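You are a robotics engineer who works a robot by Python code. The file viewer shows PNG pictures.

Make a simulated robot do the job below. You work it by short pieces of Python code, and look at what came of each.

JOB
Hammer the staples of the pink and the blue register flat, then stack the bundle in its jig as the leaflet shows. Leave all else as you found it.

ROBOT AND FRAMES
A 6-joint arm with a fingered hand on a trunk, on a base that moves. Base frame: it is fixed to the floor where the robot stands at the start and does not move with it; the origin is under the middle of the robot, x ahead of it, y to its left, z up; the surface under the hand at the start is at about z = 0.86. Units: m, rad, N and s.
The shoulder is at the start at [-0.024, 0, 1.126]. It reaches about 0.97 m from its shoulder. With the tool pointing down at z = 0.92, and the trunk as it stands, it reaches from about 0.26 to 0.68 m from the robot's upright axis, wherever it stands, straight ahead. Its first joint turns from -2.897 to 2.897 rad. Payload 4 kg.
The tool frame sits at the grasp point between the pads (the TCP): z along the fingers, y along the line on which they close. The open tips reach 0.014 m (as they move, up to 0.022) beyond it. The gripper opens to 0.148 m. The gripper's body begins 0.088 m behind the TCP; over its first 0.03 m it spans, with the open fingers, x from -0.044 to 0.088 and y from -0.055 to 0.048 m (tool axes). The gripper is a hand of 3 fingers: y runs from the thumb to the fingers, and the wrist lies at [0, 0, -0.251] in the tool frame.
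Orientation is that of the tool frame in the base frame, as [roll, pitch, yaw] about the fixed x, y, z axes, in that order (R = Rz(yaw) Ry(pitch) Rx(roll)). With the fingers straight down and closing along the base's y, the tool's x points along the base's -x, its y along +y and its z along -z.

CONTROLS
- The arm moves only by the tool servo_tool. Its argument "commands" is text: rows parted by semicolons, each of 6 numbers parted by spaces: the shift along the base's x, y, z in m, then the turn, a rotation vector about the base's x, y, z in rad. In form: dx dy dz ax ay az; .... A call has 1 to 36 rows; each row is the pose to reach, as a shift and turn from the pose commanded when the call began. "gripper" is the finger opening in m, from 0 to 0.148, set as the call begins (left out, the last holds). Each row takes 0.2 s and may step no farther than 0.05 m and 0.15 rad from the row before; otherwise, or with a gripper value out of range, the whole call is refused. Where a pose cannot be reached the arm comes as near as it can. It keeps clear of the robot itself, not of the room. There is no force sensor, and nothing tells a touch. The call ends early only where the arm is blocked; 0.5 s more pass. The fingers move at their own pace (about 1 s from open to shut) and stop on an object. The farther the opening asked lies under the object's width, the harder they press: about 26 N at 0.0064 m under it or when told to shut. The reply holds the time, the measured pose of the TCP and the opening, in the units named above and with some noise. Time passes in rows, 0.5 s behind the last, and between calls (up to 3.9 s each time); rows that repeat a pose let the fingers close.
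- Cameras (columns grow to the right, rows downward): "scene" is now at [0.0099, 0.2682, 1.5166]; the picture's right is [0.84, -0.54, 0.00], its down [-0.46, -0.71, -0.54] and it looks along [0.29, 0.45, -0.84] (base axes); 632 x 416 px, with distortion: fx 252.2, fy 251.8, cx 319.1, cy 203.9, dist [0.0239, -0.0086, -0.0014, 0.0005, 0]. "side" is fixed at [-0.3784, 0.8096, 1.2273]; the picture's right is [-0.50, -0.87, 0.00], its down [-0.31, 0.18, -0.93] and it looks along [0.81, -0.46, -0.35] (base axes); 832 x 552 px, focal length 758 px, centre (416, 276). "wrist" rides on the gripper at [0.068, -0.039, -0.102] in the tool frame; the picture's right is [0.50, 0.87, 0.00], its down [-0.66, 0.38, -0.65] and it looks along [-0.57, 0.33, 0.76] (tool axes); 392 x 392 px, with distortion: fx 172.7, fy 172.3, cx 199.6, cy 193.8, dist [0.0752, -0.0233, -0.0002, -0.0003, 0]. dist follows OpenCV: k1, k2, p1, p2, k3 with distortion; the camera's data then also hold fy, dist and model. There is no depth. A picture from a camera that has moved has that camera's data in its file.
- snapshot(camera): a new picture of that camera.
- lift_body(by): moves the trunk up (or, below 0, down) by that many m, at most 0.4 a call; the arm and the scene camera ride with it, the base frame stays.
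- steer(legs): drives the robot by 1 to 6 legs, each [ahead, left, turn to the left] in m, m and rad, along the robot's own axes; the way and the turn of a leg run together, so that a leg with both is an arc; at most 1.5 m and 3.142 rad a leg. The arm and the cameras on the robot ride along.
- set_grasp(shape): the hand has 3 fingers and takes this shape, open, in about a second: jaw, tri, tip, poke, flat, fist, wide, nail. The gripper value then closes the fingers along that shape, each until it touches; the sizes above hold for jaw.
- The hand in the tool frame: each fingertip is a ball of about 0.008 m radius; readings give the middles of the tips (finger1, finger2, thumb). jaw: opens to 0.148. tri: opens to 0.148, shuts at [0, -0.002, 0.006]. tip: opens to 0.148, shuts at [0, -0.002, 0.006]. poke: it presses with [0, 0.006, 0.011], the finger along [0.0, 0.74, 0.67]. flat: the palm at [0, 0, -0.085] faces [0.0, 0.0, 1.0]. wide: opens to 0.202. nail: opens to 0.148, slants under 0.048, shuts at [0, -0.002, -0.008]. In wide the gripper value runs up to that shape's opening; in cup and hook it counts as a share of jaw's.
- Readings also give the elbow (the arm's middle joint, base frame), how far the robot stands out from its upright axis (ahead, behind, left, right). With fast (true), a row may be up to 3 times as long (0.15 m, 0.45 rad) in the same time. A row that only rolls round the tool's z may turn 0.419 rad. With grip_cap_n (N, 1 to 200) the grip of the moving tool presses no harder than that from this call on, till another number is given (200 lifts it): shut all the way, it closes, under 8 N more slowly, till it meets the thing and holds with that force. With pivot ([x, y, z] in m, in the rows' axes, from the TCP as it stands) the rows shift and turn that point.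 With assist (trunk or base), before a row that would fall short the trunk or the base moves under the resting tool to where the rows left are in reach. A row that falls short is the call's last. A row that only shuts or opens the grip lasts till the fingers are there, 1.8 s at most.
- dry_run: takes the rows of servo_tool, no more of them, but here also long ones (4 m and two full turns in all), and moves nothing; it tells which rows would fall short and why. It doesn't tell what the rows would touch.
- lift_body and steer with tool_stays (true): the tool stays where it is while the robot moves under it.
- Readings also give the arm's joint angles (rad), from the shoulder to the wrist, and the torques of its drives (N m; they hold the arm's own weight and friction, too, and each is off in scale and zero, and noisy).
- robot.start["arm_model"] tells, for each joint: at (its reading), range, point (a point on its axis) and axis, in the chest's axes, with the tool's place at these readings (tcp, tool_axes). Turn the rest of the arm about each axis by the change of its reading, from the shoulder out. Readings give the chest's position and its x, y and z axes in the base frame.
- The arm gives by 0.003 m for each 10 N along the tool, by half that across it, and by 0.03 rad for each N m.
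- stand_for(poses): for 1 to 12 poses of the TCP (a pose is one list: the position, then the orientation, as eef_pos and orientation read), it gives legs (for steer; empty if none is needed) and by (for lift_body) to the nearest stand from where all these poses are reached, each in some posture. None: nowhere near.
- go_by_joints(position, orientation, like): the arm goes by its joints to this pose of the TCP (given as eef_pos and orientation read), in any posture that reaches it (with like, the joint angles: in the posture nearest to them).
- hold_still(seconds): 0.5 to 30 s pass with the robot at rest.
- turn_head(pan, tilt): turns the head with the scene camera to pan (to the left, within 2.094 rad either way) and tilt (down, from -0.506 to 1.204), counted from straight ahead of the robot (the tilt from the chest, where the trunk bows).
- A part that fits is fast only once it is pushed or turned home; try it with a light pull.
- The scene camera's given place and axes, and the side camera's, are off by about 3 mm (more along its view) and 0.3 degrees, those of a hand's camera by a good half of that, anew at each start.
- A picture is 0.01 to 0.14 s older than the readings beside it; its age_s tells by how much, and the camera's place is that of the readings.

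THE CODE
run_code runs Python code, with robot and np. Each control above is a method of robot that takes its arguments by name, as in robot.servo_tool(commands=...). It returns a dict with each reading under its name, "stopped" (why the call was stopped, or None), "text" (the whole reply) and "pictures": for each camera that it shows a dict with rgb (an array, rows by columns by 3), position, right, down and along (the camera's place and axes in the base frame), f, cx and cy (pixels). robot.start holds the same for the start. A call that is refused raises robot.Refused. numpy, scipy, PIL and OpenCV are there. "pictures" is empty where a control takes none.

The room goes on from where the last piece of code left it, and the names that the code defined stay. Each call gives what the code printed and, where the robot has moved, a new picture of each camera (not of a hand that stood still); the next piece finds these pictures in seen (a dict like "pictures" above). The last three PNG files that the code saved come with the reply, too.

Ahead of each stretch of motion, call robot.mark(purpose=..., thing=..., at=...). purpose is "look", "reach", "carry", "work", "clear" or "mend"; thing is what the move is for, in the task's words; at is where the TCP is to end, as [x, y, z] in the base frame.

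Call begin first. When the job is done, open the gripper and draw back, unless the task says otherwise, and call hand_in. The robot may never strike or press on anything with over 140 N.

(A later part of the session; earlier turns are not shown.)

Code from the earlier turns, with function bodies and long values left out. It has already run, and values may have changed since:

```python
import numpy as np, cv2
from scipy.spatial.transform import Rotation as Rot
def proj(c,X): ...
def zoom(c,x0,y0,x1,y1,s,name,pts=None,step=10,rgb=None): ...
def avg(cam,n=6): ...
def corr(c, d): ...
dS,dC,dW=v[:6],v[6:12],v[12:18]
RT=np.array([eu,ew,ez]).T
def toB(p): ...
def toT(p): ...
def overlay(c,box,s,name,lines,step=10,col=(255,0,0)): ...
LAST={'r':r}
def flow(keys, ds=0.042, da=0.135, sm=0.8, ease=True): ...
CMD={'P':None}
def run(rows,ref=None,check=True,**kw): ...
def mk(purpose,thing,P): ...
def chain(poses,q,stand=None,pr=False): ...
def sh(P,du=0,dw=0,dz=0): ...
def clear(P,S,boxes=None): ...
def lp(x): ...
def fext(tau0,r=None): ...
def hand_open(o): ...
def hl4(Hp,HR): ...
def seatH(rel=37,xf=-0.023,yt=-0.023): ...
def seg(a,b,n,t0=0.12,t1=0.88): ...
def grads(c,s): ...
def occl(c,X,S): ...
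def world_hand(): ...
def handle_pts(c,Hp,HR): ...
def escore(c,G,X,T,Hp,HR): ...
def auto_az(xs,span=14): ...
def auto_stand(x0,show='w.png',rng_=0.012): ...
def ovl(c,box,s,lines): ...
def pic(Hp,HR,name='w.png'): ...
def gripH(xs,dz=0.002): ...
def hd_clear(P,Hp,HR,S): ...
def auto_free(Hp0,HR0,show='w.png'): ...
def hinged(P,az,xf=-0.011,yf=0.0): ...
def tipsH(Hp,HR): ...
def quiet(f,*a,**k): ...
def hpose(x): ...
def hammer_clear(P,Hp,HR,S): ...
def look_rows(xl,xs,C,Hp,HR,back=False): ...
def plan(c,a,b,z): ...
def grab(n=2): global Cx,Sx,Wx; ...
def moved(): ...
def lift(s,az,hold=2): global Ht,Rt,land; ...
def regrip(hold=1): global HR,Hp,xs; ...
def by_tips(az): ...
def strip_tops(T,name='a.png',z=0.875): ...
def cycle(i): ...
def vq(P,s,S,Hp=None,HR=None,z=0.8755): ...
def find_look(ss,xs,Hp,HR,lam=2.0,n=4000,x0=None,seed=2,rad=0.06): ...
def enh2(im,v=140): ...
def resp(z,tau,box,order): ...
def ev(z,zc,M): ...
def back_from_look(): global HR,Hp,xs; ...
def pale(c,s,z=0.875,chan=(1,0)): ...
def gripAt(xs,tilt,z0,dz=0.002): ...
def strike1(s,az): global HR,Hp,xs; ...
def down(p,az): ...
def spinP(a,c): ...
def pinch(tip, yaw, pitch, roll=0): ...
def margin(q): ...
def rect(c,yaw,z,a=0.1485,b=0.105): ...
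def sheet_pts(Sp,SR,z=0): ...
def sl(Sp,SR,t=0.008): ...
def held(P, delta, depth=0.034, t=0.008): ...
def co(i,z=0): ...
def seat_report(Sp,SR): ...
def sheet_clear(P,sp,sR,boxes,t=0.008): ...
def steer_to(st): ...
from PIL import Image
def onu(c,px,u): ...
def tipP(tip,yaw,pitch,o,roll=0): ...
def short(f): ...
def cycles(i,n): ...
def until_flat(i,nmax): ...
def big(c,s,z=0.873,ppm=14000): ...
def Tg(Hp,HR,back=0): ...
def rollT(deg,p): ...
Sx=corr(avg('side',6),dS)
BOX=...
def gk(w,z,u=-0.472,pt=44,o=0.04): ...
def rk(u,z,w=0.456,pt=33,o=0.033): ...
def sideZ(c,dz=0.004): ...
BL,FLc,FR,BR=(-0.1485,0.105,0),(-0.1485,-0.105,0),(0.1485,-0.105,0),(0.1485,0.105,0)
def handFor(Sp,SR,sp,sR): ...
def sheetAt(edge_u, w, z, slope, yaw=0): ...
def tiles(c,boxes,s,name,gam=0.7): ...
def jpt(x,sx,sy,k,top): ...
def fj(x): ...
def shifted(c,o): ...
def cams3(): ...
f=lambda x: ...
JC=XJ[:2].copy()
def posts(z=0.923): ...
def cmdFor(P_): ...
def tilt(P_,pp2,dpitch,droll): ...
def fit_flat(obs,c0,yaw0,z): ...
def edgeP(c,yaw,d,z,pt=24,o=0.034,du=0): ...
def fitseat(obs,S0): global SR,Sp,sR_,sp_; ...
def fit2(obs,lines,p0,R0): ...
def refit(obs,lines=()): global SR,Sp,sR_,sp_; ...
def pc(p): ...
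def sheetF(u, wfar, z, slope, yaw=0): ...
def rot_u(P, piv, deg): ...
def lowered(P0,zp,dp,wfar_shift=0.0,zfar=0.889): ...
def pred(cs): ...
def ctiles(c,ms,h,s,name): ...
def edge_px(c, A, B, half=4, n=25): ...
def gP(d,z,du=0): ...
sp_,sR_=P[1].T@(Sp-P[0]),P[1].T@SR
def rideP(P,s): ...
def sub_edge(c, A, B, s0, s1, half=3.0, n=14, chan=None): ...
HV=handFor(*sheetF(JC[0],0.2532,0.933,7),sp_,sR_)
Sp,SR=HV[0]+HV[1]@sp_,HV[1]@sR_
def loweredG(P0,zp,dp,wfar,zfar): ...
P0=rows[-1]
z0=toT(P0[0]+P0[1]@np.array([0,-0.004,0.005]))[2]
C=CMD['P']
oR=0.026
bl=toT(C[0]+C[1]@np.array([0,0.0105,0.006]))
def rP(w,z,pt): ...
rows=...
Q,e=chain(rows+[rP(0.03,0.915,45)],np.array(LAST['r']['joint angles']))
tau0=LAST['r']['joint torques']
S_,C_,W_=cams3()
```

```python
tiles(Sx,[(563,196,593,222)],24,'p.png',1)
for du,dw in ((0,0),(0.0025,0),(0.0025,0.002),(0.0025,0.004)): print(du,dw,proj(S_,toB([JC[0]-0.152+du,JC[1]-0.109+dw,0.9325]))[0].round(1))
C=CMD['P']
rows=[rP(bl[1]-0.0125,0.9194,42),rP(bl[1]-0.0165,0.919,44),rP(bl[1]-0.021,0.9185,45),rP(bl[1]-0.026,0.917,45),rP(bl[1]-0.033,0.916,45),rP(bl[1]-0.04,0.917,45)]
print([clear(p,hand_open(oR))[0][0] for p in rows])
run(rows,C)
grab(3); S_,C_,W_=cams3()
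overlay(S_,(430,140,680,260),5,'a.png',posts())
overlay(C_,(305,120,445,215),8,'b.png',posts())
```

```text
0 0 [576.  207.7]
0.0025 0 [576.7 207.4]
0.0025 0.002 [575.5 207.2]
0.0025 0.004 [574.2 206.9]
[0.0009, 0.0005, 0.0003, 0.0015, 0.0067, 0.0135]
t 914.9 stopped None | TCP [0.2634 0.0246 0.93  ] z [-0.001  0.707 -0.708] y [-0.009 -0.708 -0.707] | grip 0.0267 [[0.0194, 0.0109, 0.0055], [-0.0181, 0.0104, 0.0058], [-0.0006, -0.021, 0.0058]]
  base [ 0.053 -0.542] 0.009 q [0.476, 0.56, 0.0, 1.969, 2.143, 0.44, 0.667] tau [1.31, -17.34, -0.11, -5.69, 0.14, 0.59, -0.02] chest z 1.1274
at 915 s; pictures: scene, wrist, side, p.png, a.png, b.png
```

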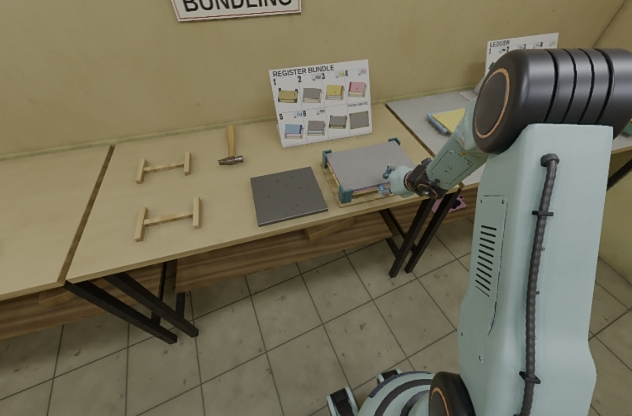

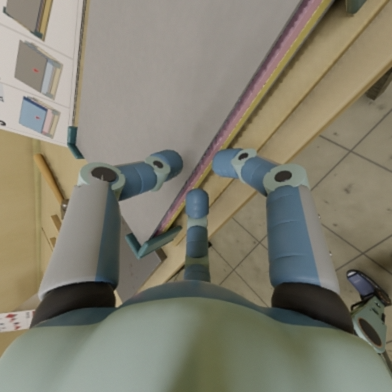

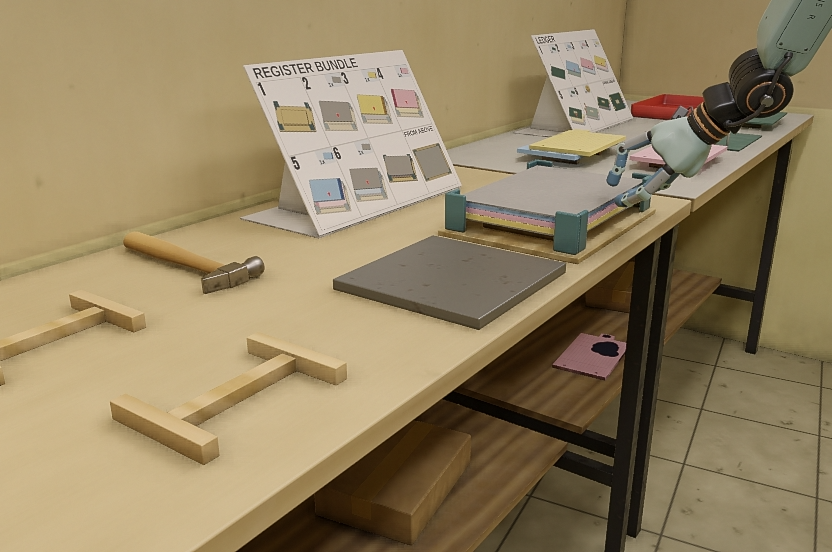

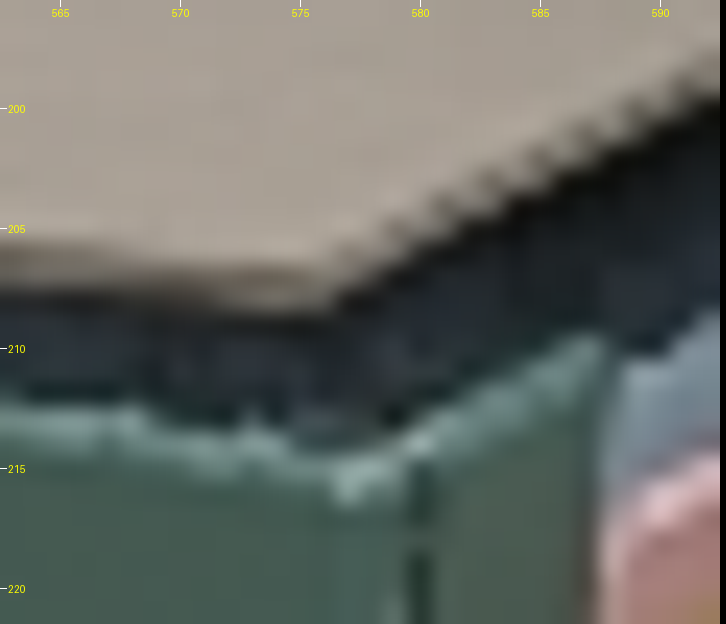

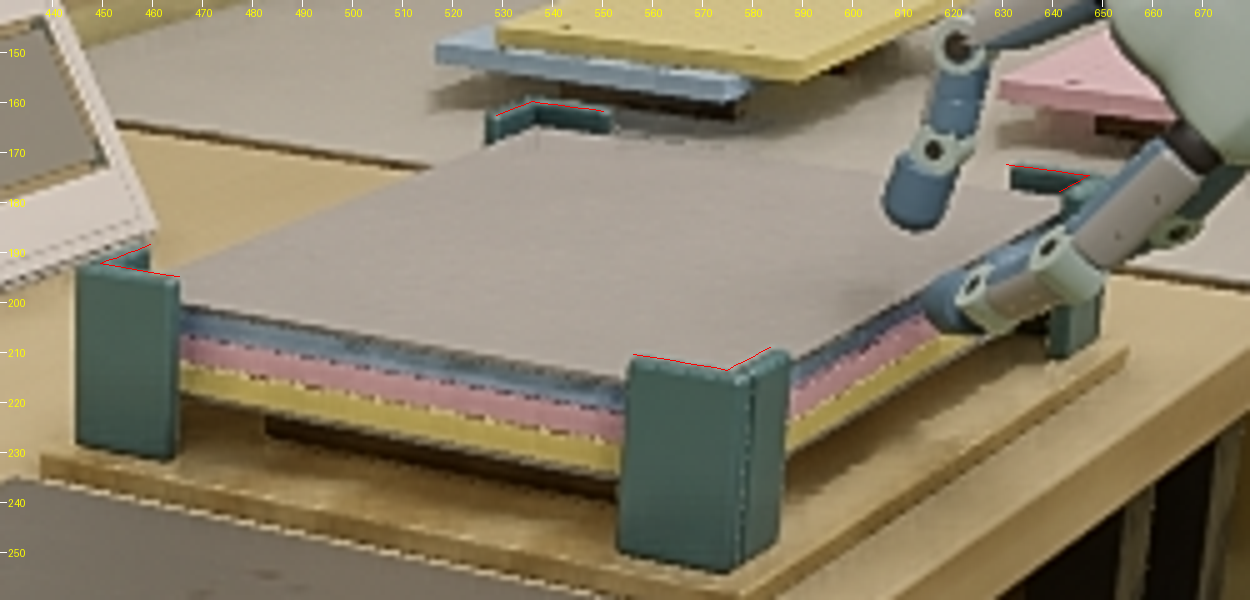

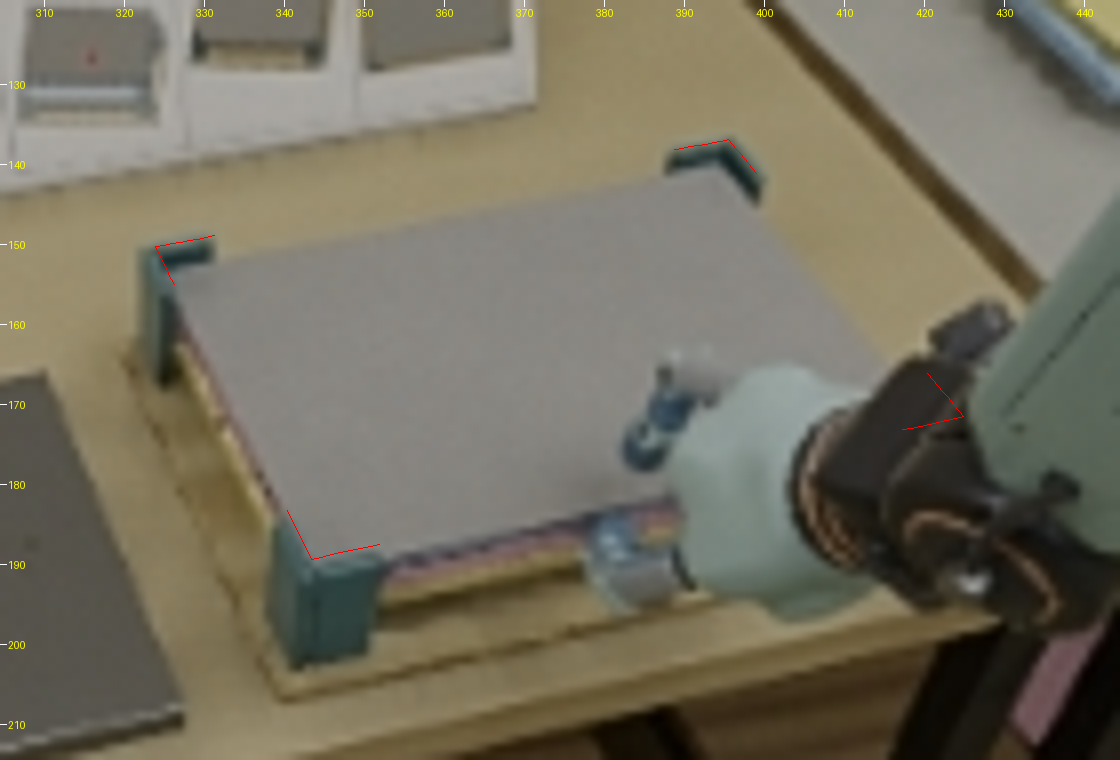

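```python
BOX['stack']=[0.1162,0.4132,0.040,0.255,0.912]
C=CMD['P']
E=pinch([0.275,-0.085,1.02],0,35)
rows=flow([C,sh(C,0,-0.03,0.03),E],ds=0.035,sm=0.5)
print([min(clear(p,hand_open(o))[0][0] for o in (0.026,0.08,0.14)) for p in rows])
Q,e=chain(rows,np.array(LAST['r']['joint angles'])); print(e,Q[-1].round(2))
mk('clear','grey board',E)
run(rows,C,gripper=0.14)
grab(6); Cx=corr(avg('scene',6),dC); S_,C_,W_=cams3()
zoom(Sx,430,140,680,270,5,'a.png',step=20)
zoom(Cx,260,50,450,220,7,'b.png',step=20)
Image.fromarray(Wx['rgb']).resize((1176,1176),Image.BICUBIC).save('c.png')
```

```text
[0.025, 0.054, 0.083, 0.1119, 0.1397, 0.1508]
3.247315425089428e-07 [0.71 0.25 0.   2.35 2.12 0.73 0.51]
t 916.5 stopped None | TCP [ 0.2718 -0.0899  1.0214] z [-0.002  0.82  -0.572] y [-0.004 -0.572 -0.82 ] | grip 0.1397 [[0.0669, 0.038, 0.0057], [-0.0674, 0.0385, 0.0064], [-0.0003, -0.0781, 0.0059]]
  base [ 0.053 -0.542] 0.009 q [0.7, 0.253, 0.0, 2.354, 2.131, 0.733, 0.51] tau [1.7, -12.5, -0.21, -5.33, 0.18, 0.63, 0.01] chest z 1.1274
at 916 s; pictures: scene, wrist, side, a.png, b.png, c.png
```

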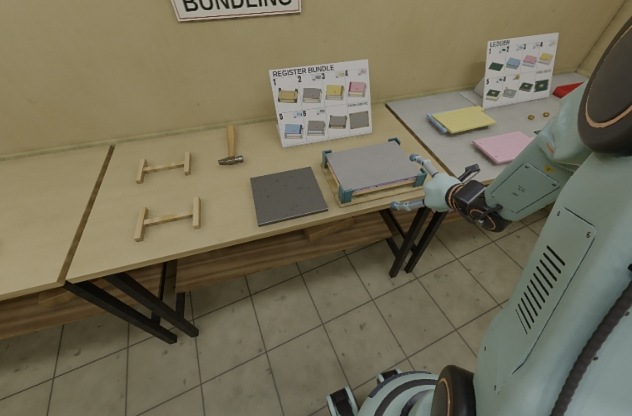

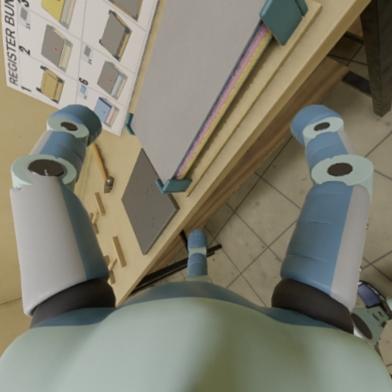

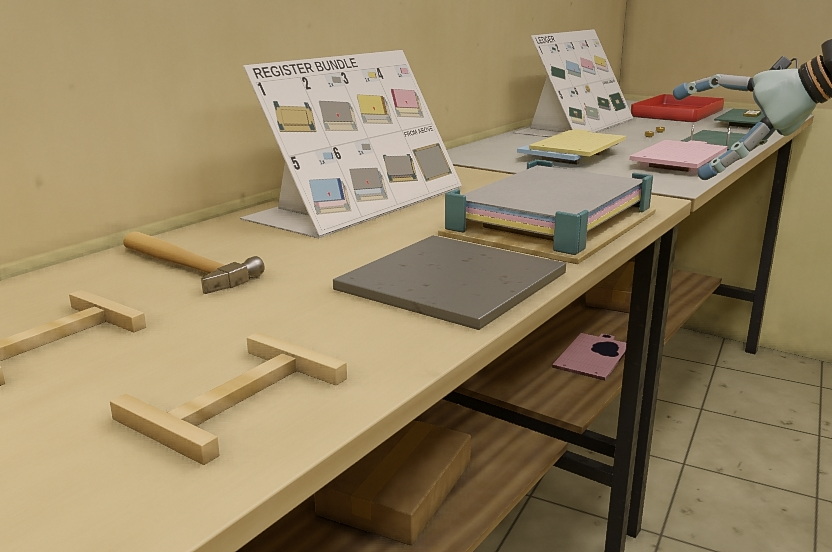

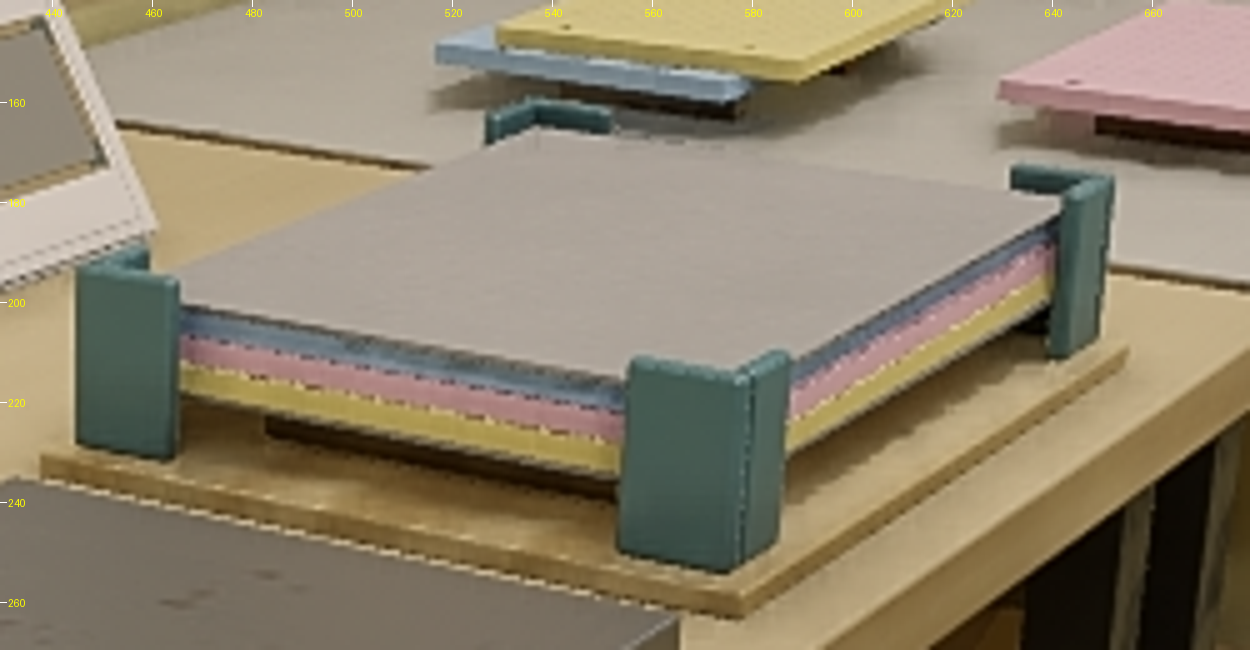

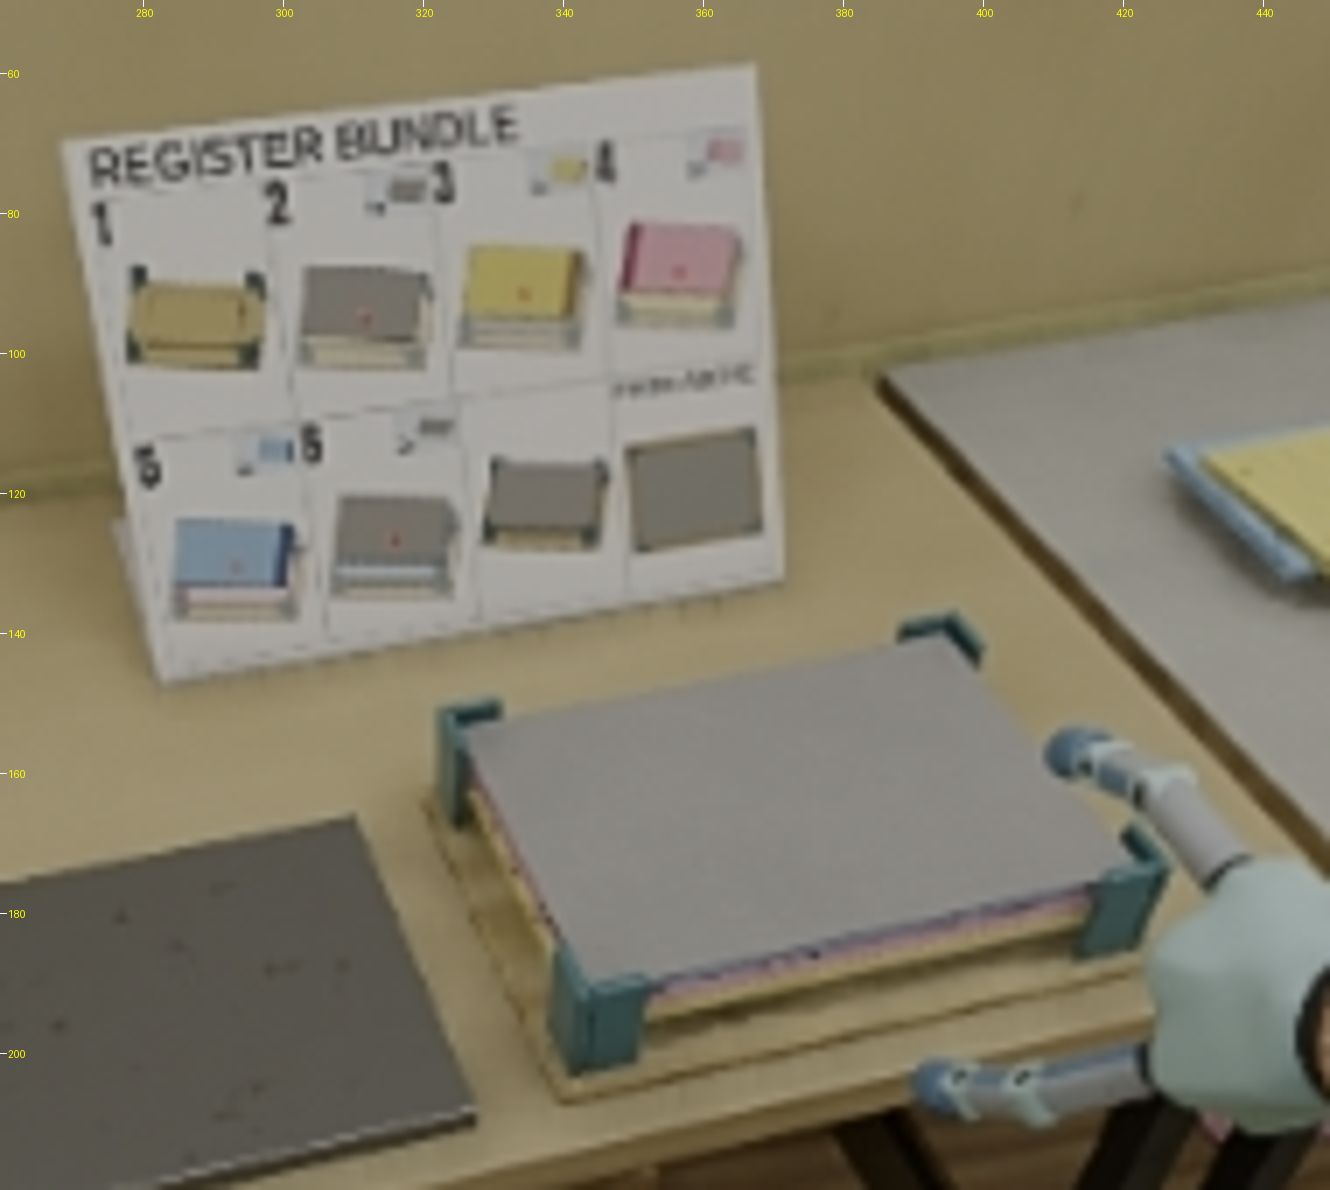

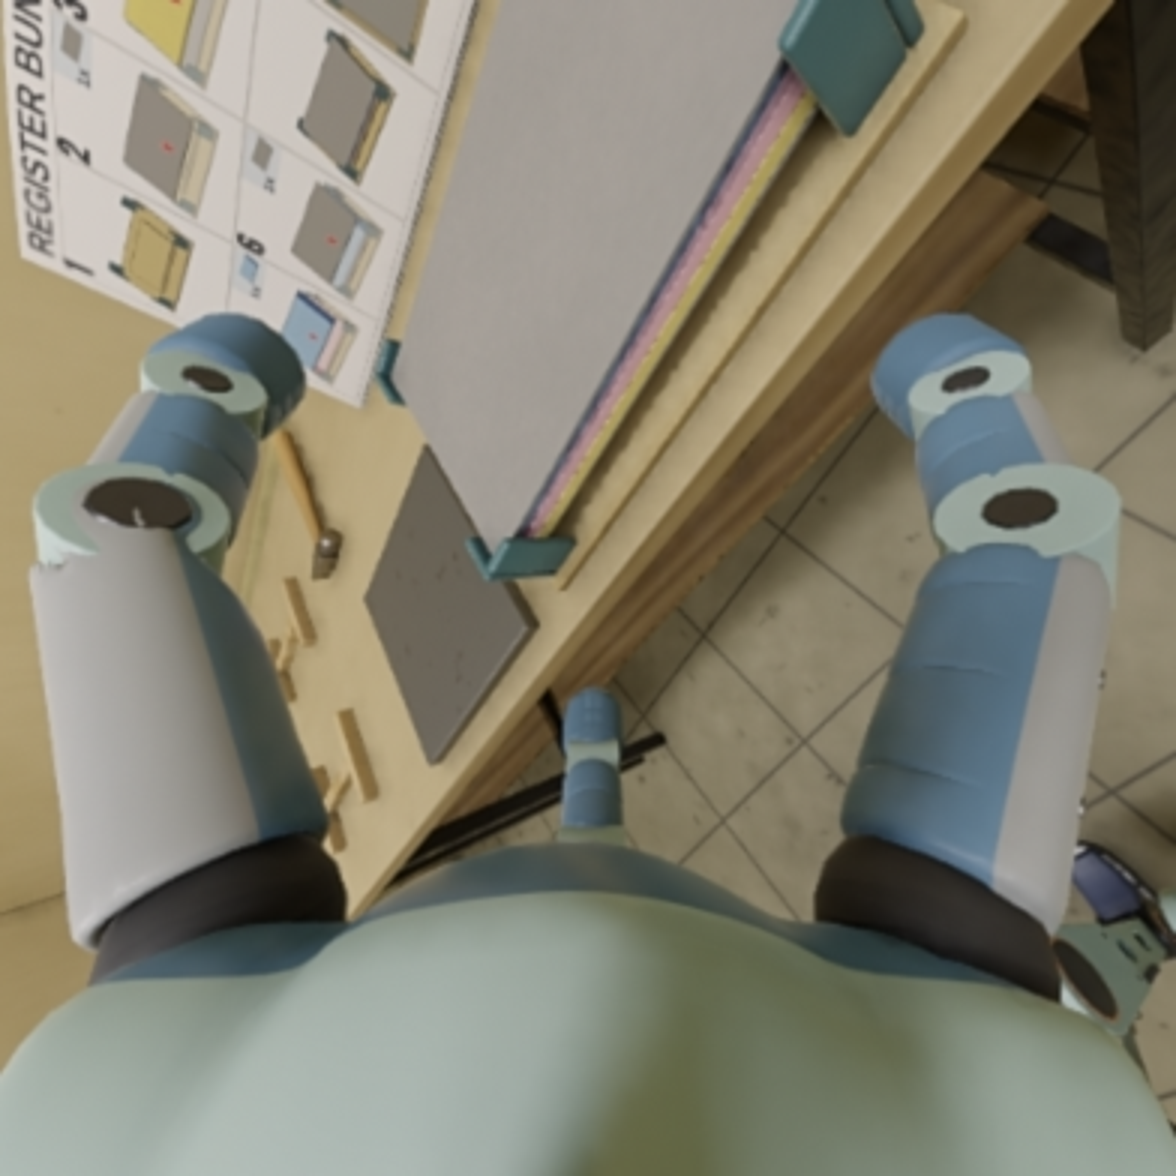

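```python
a=robot.start['pictures']['side']['rgb']; b=robot.snapshot(camera='side')['pictures']['side']['rgb']
Image.fromarray(np.concatenate([a,b],0)).save('a.png')
Image.fromarray(((a.astype(int)+b)//2).astype('u1')).resize((1456,966),Image.BICUBIC).save('b.png')
```

```text
at 916 s; pictures: a.png, b.png
```

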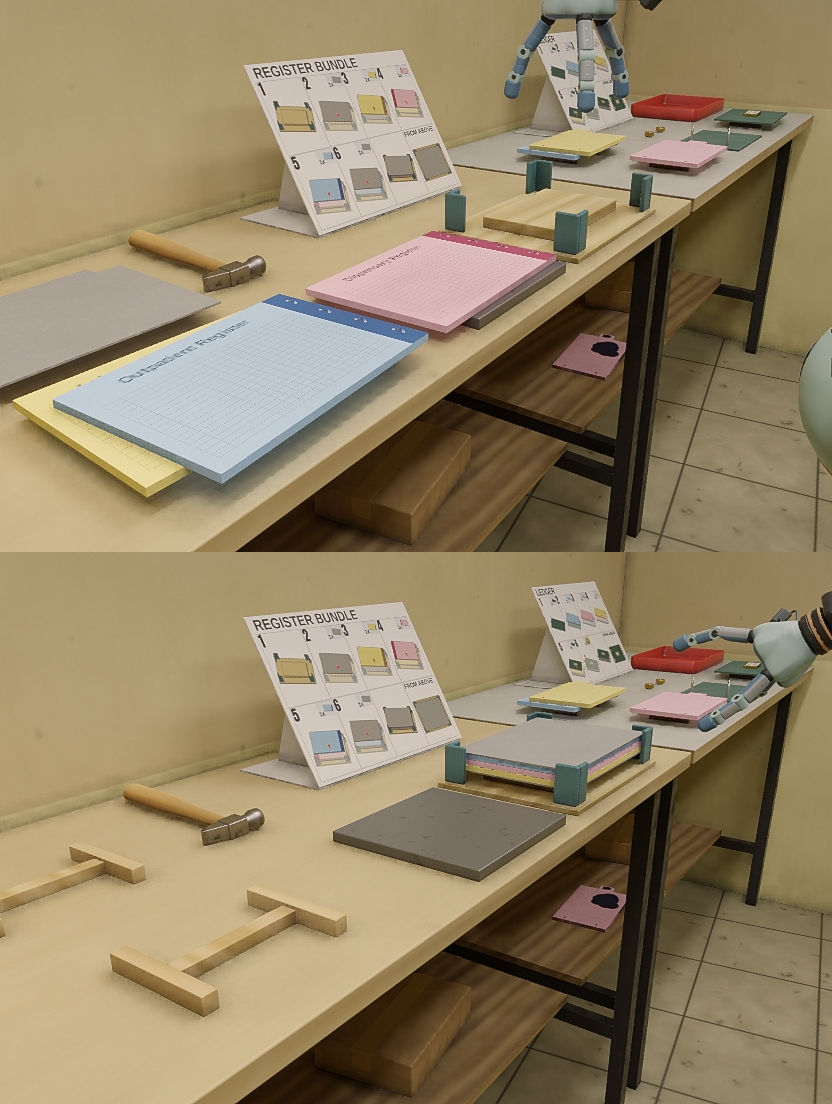

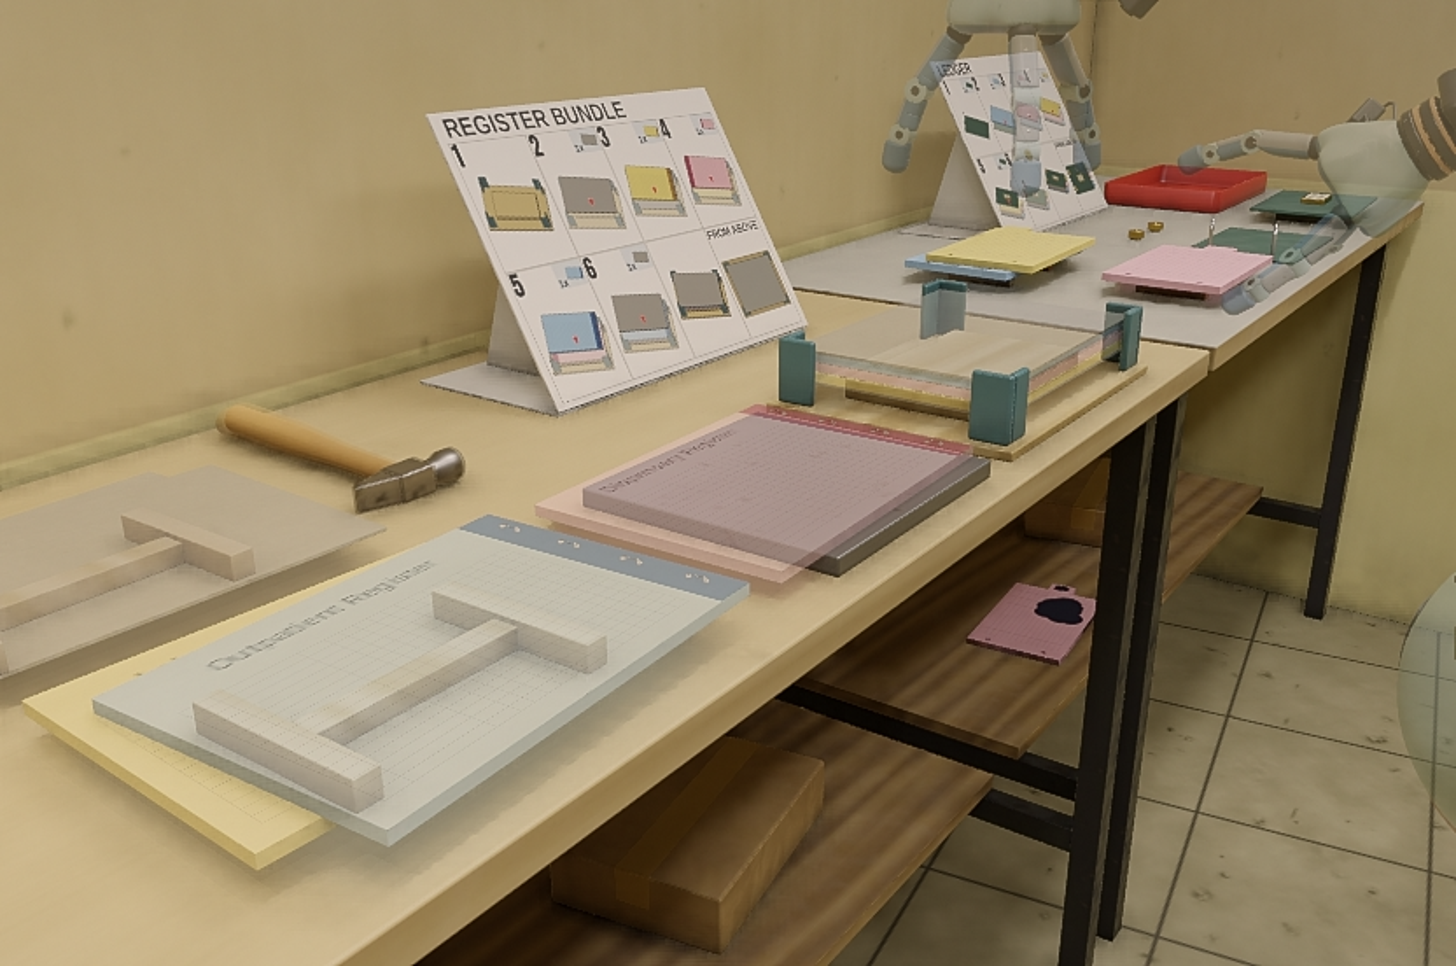

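Request:
hand_in()

```text
Handed in.
```

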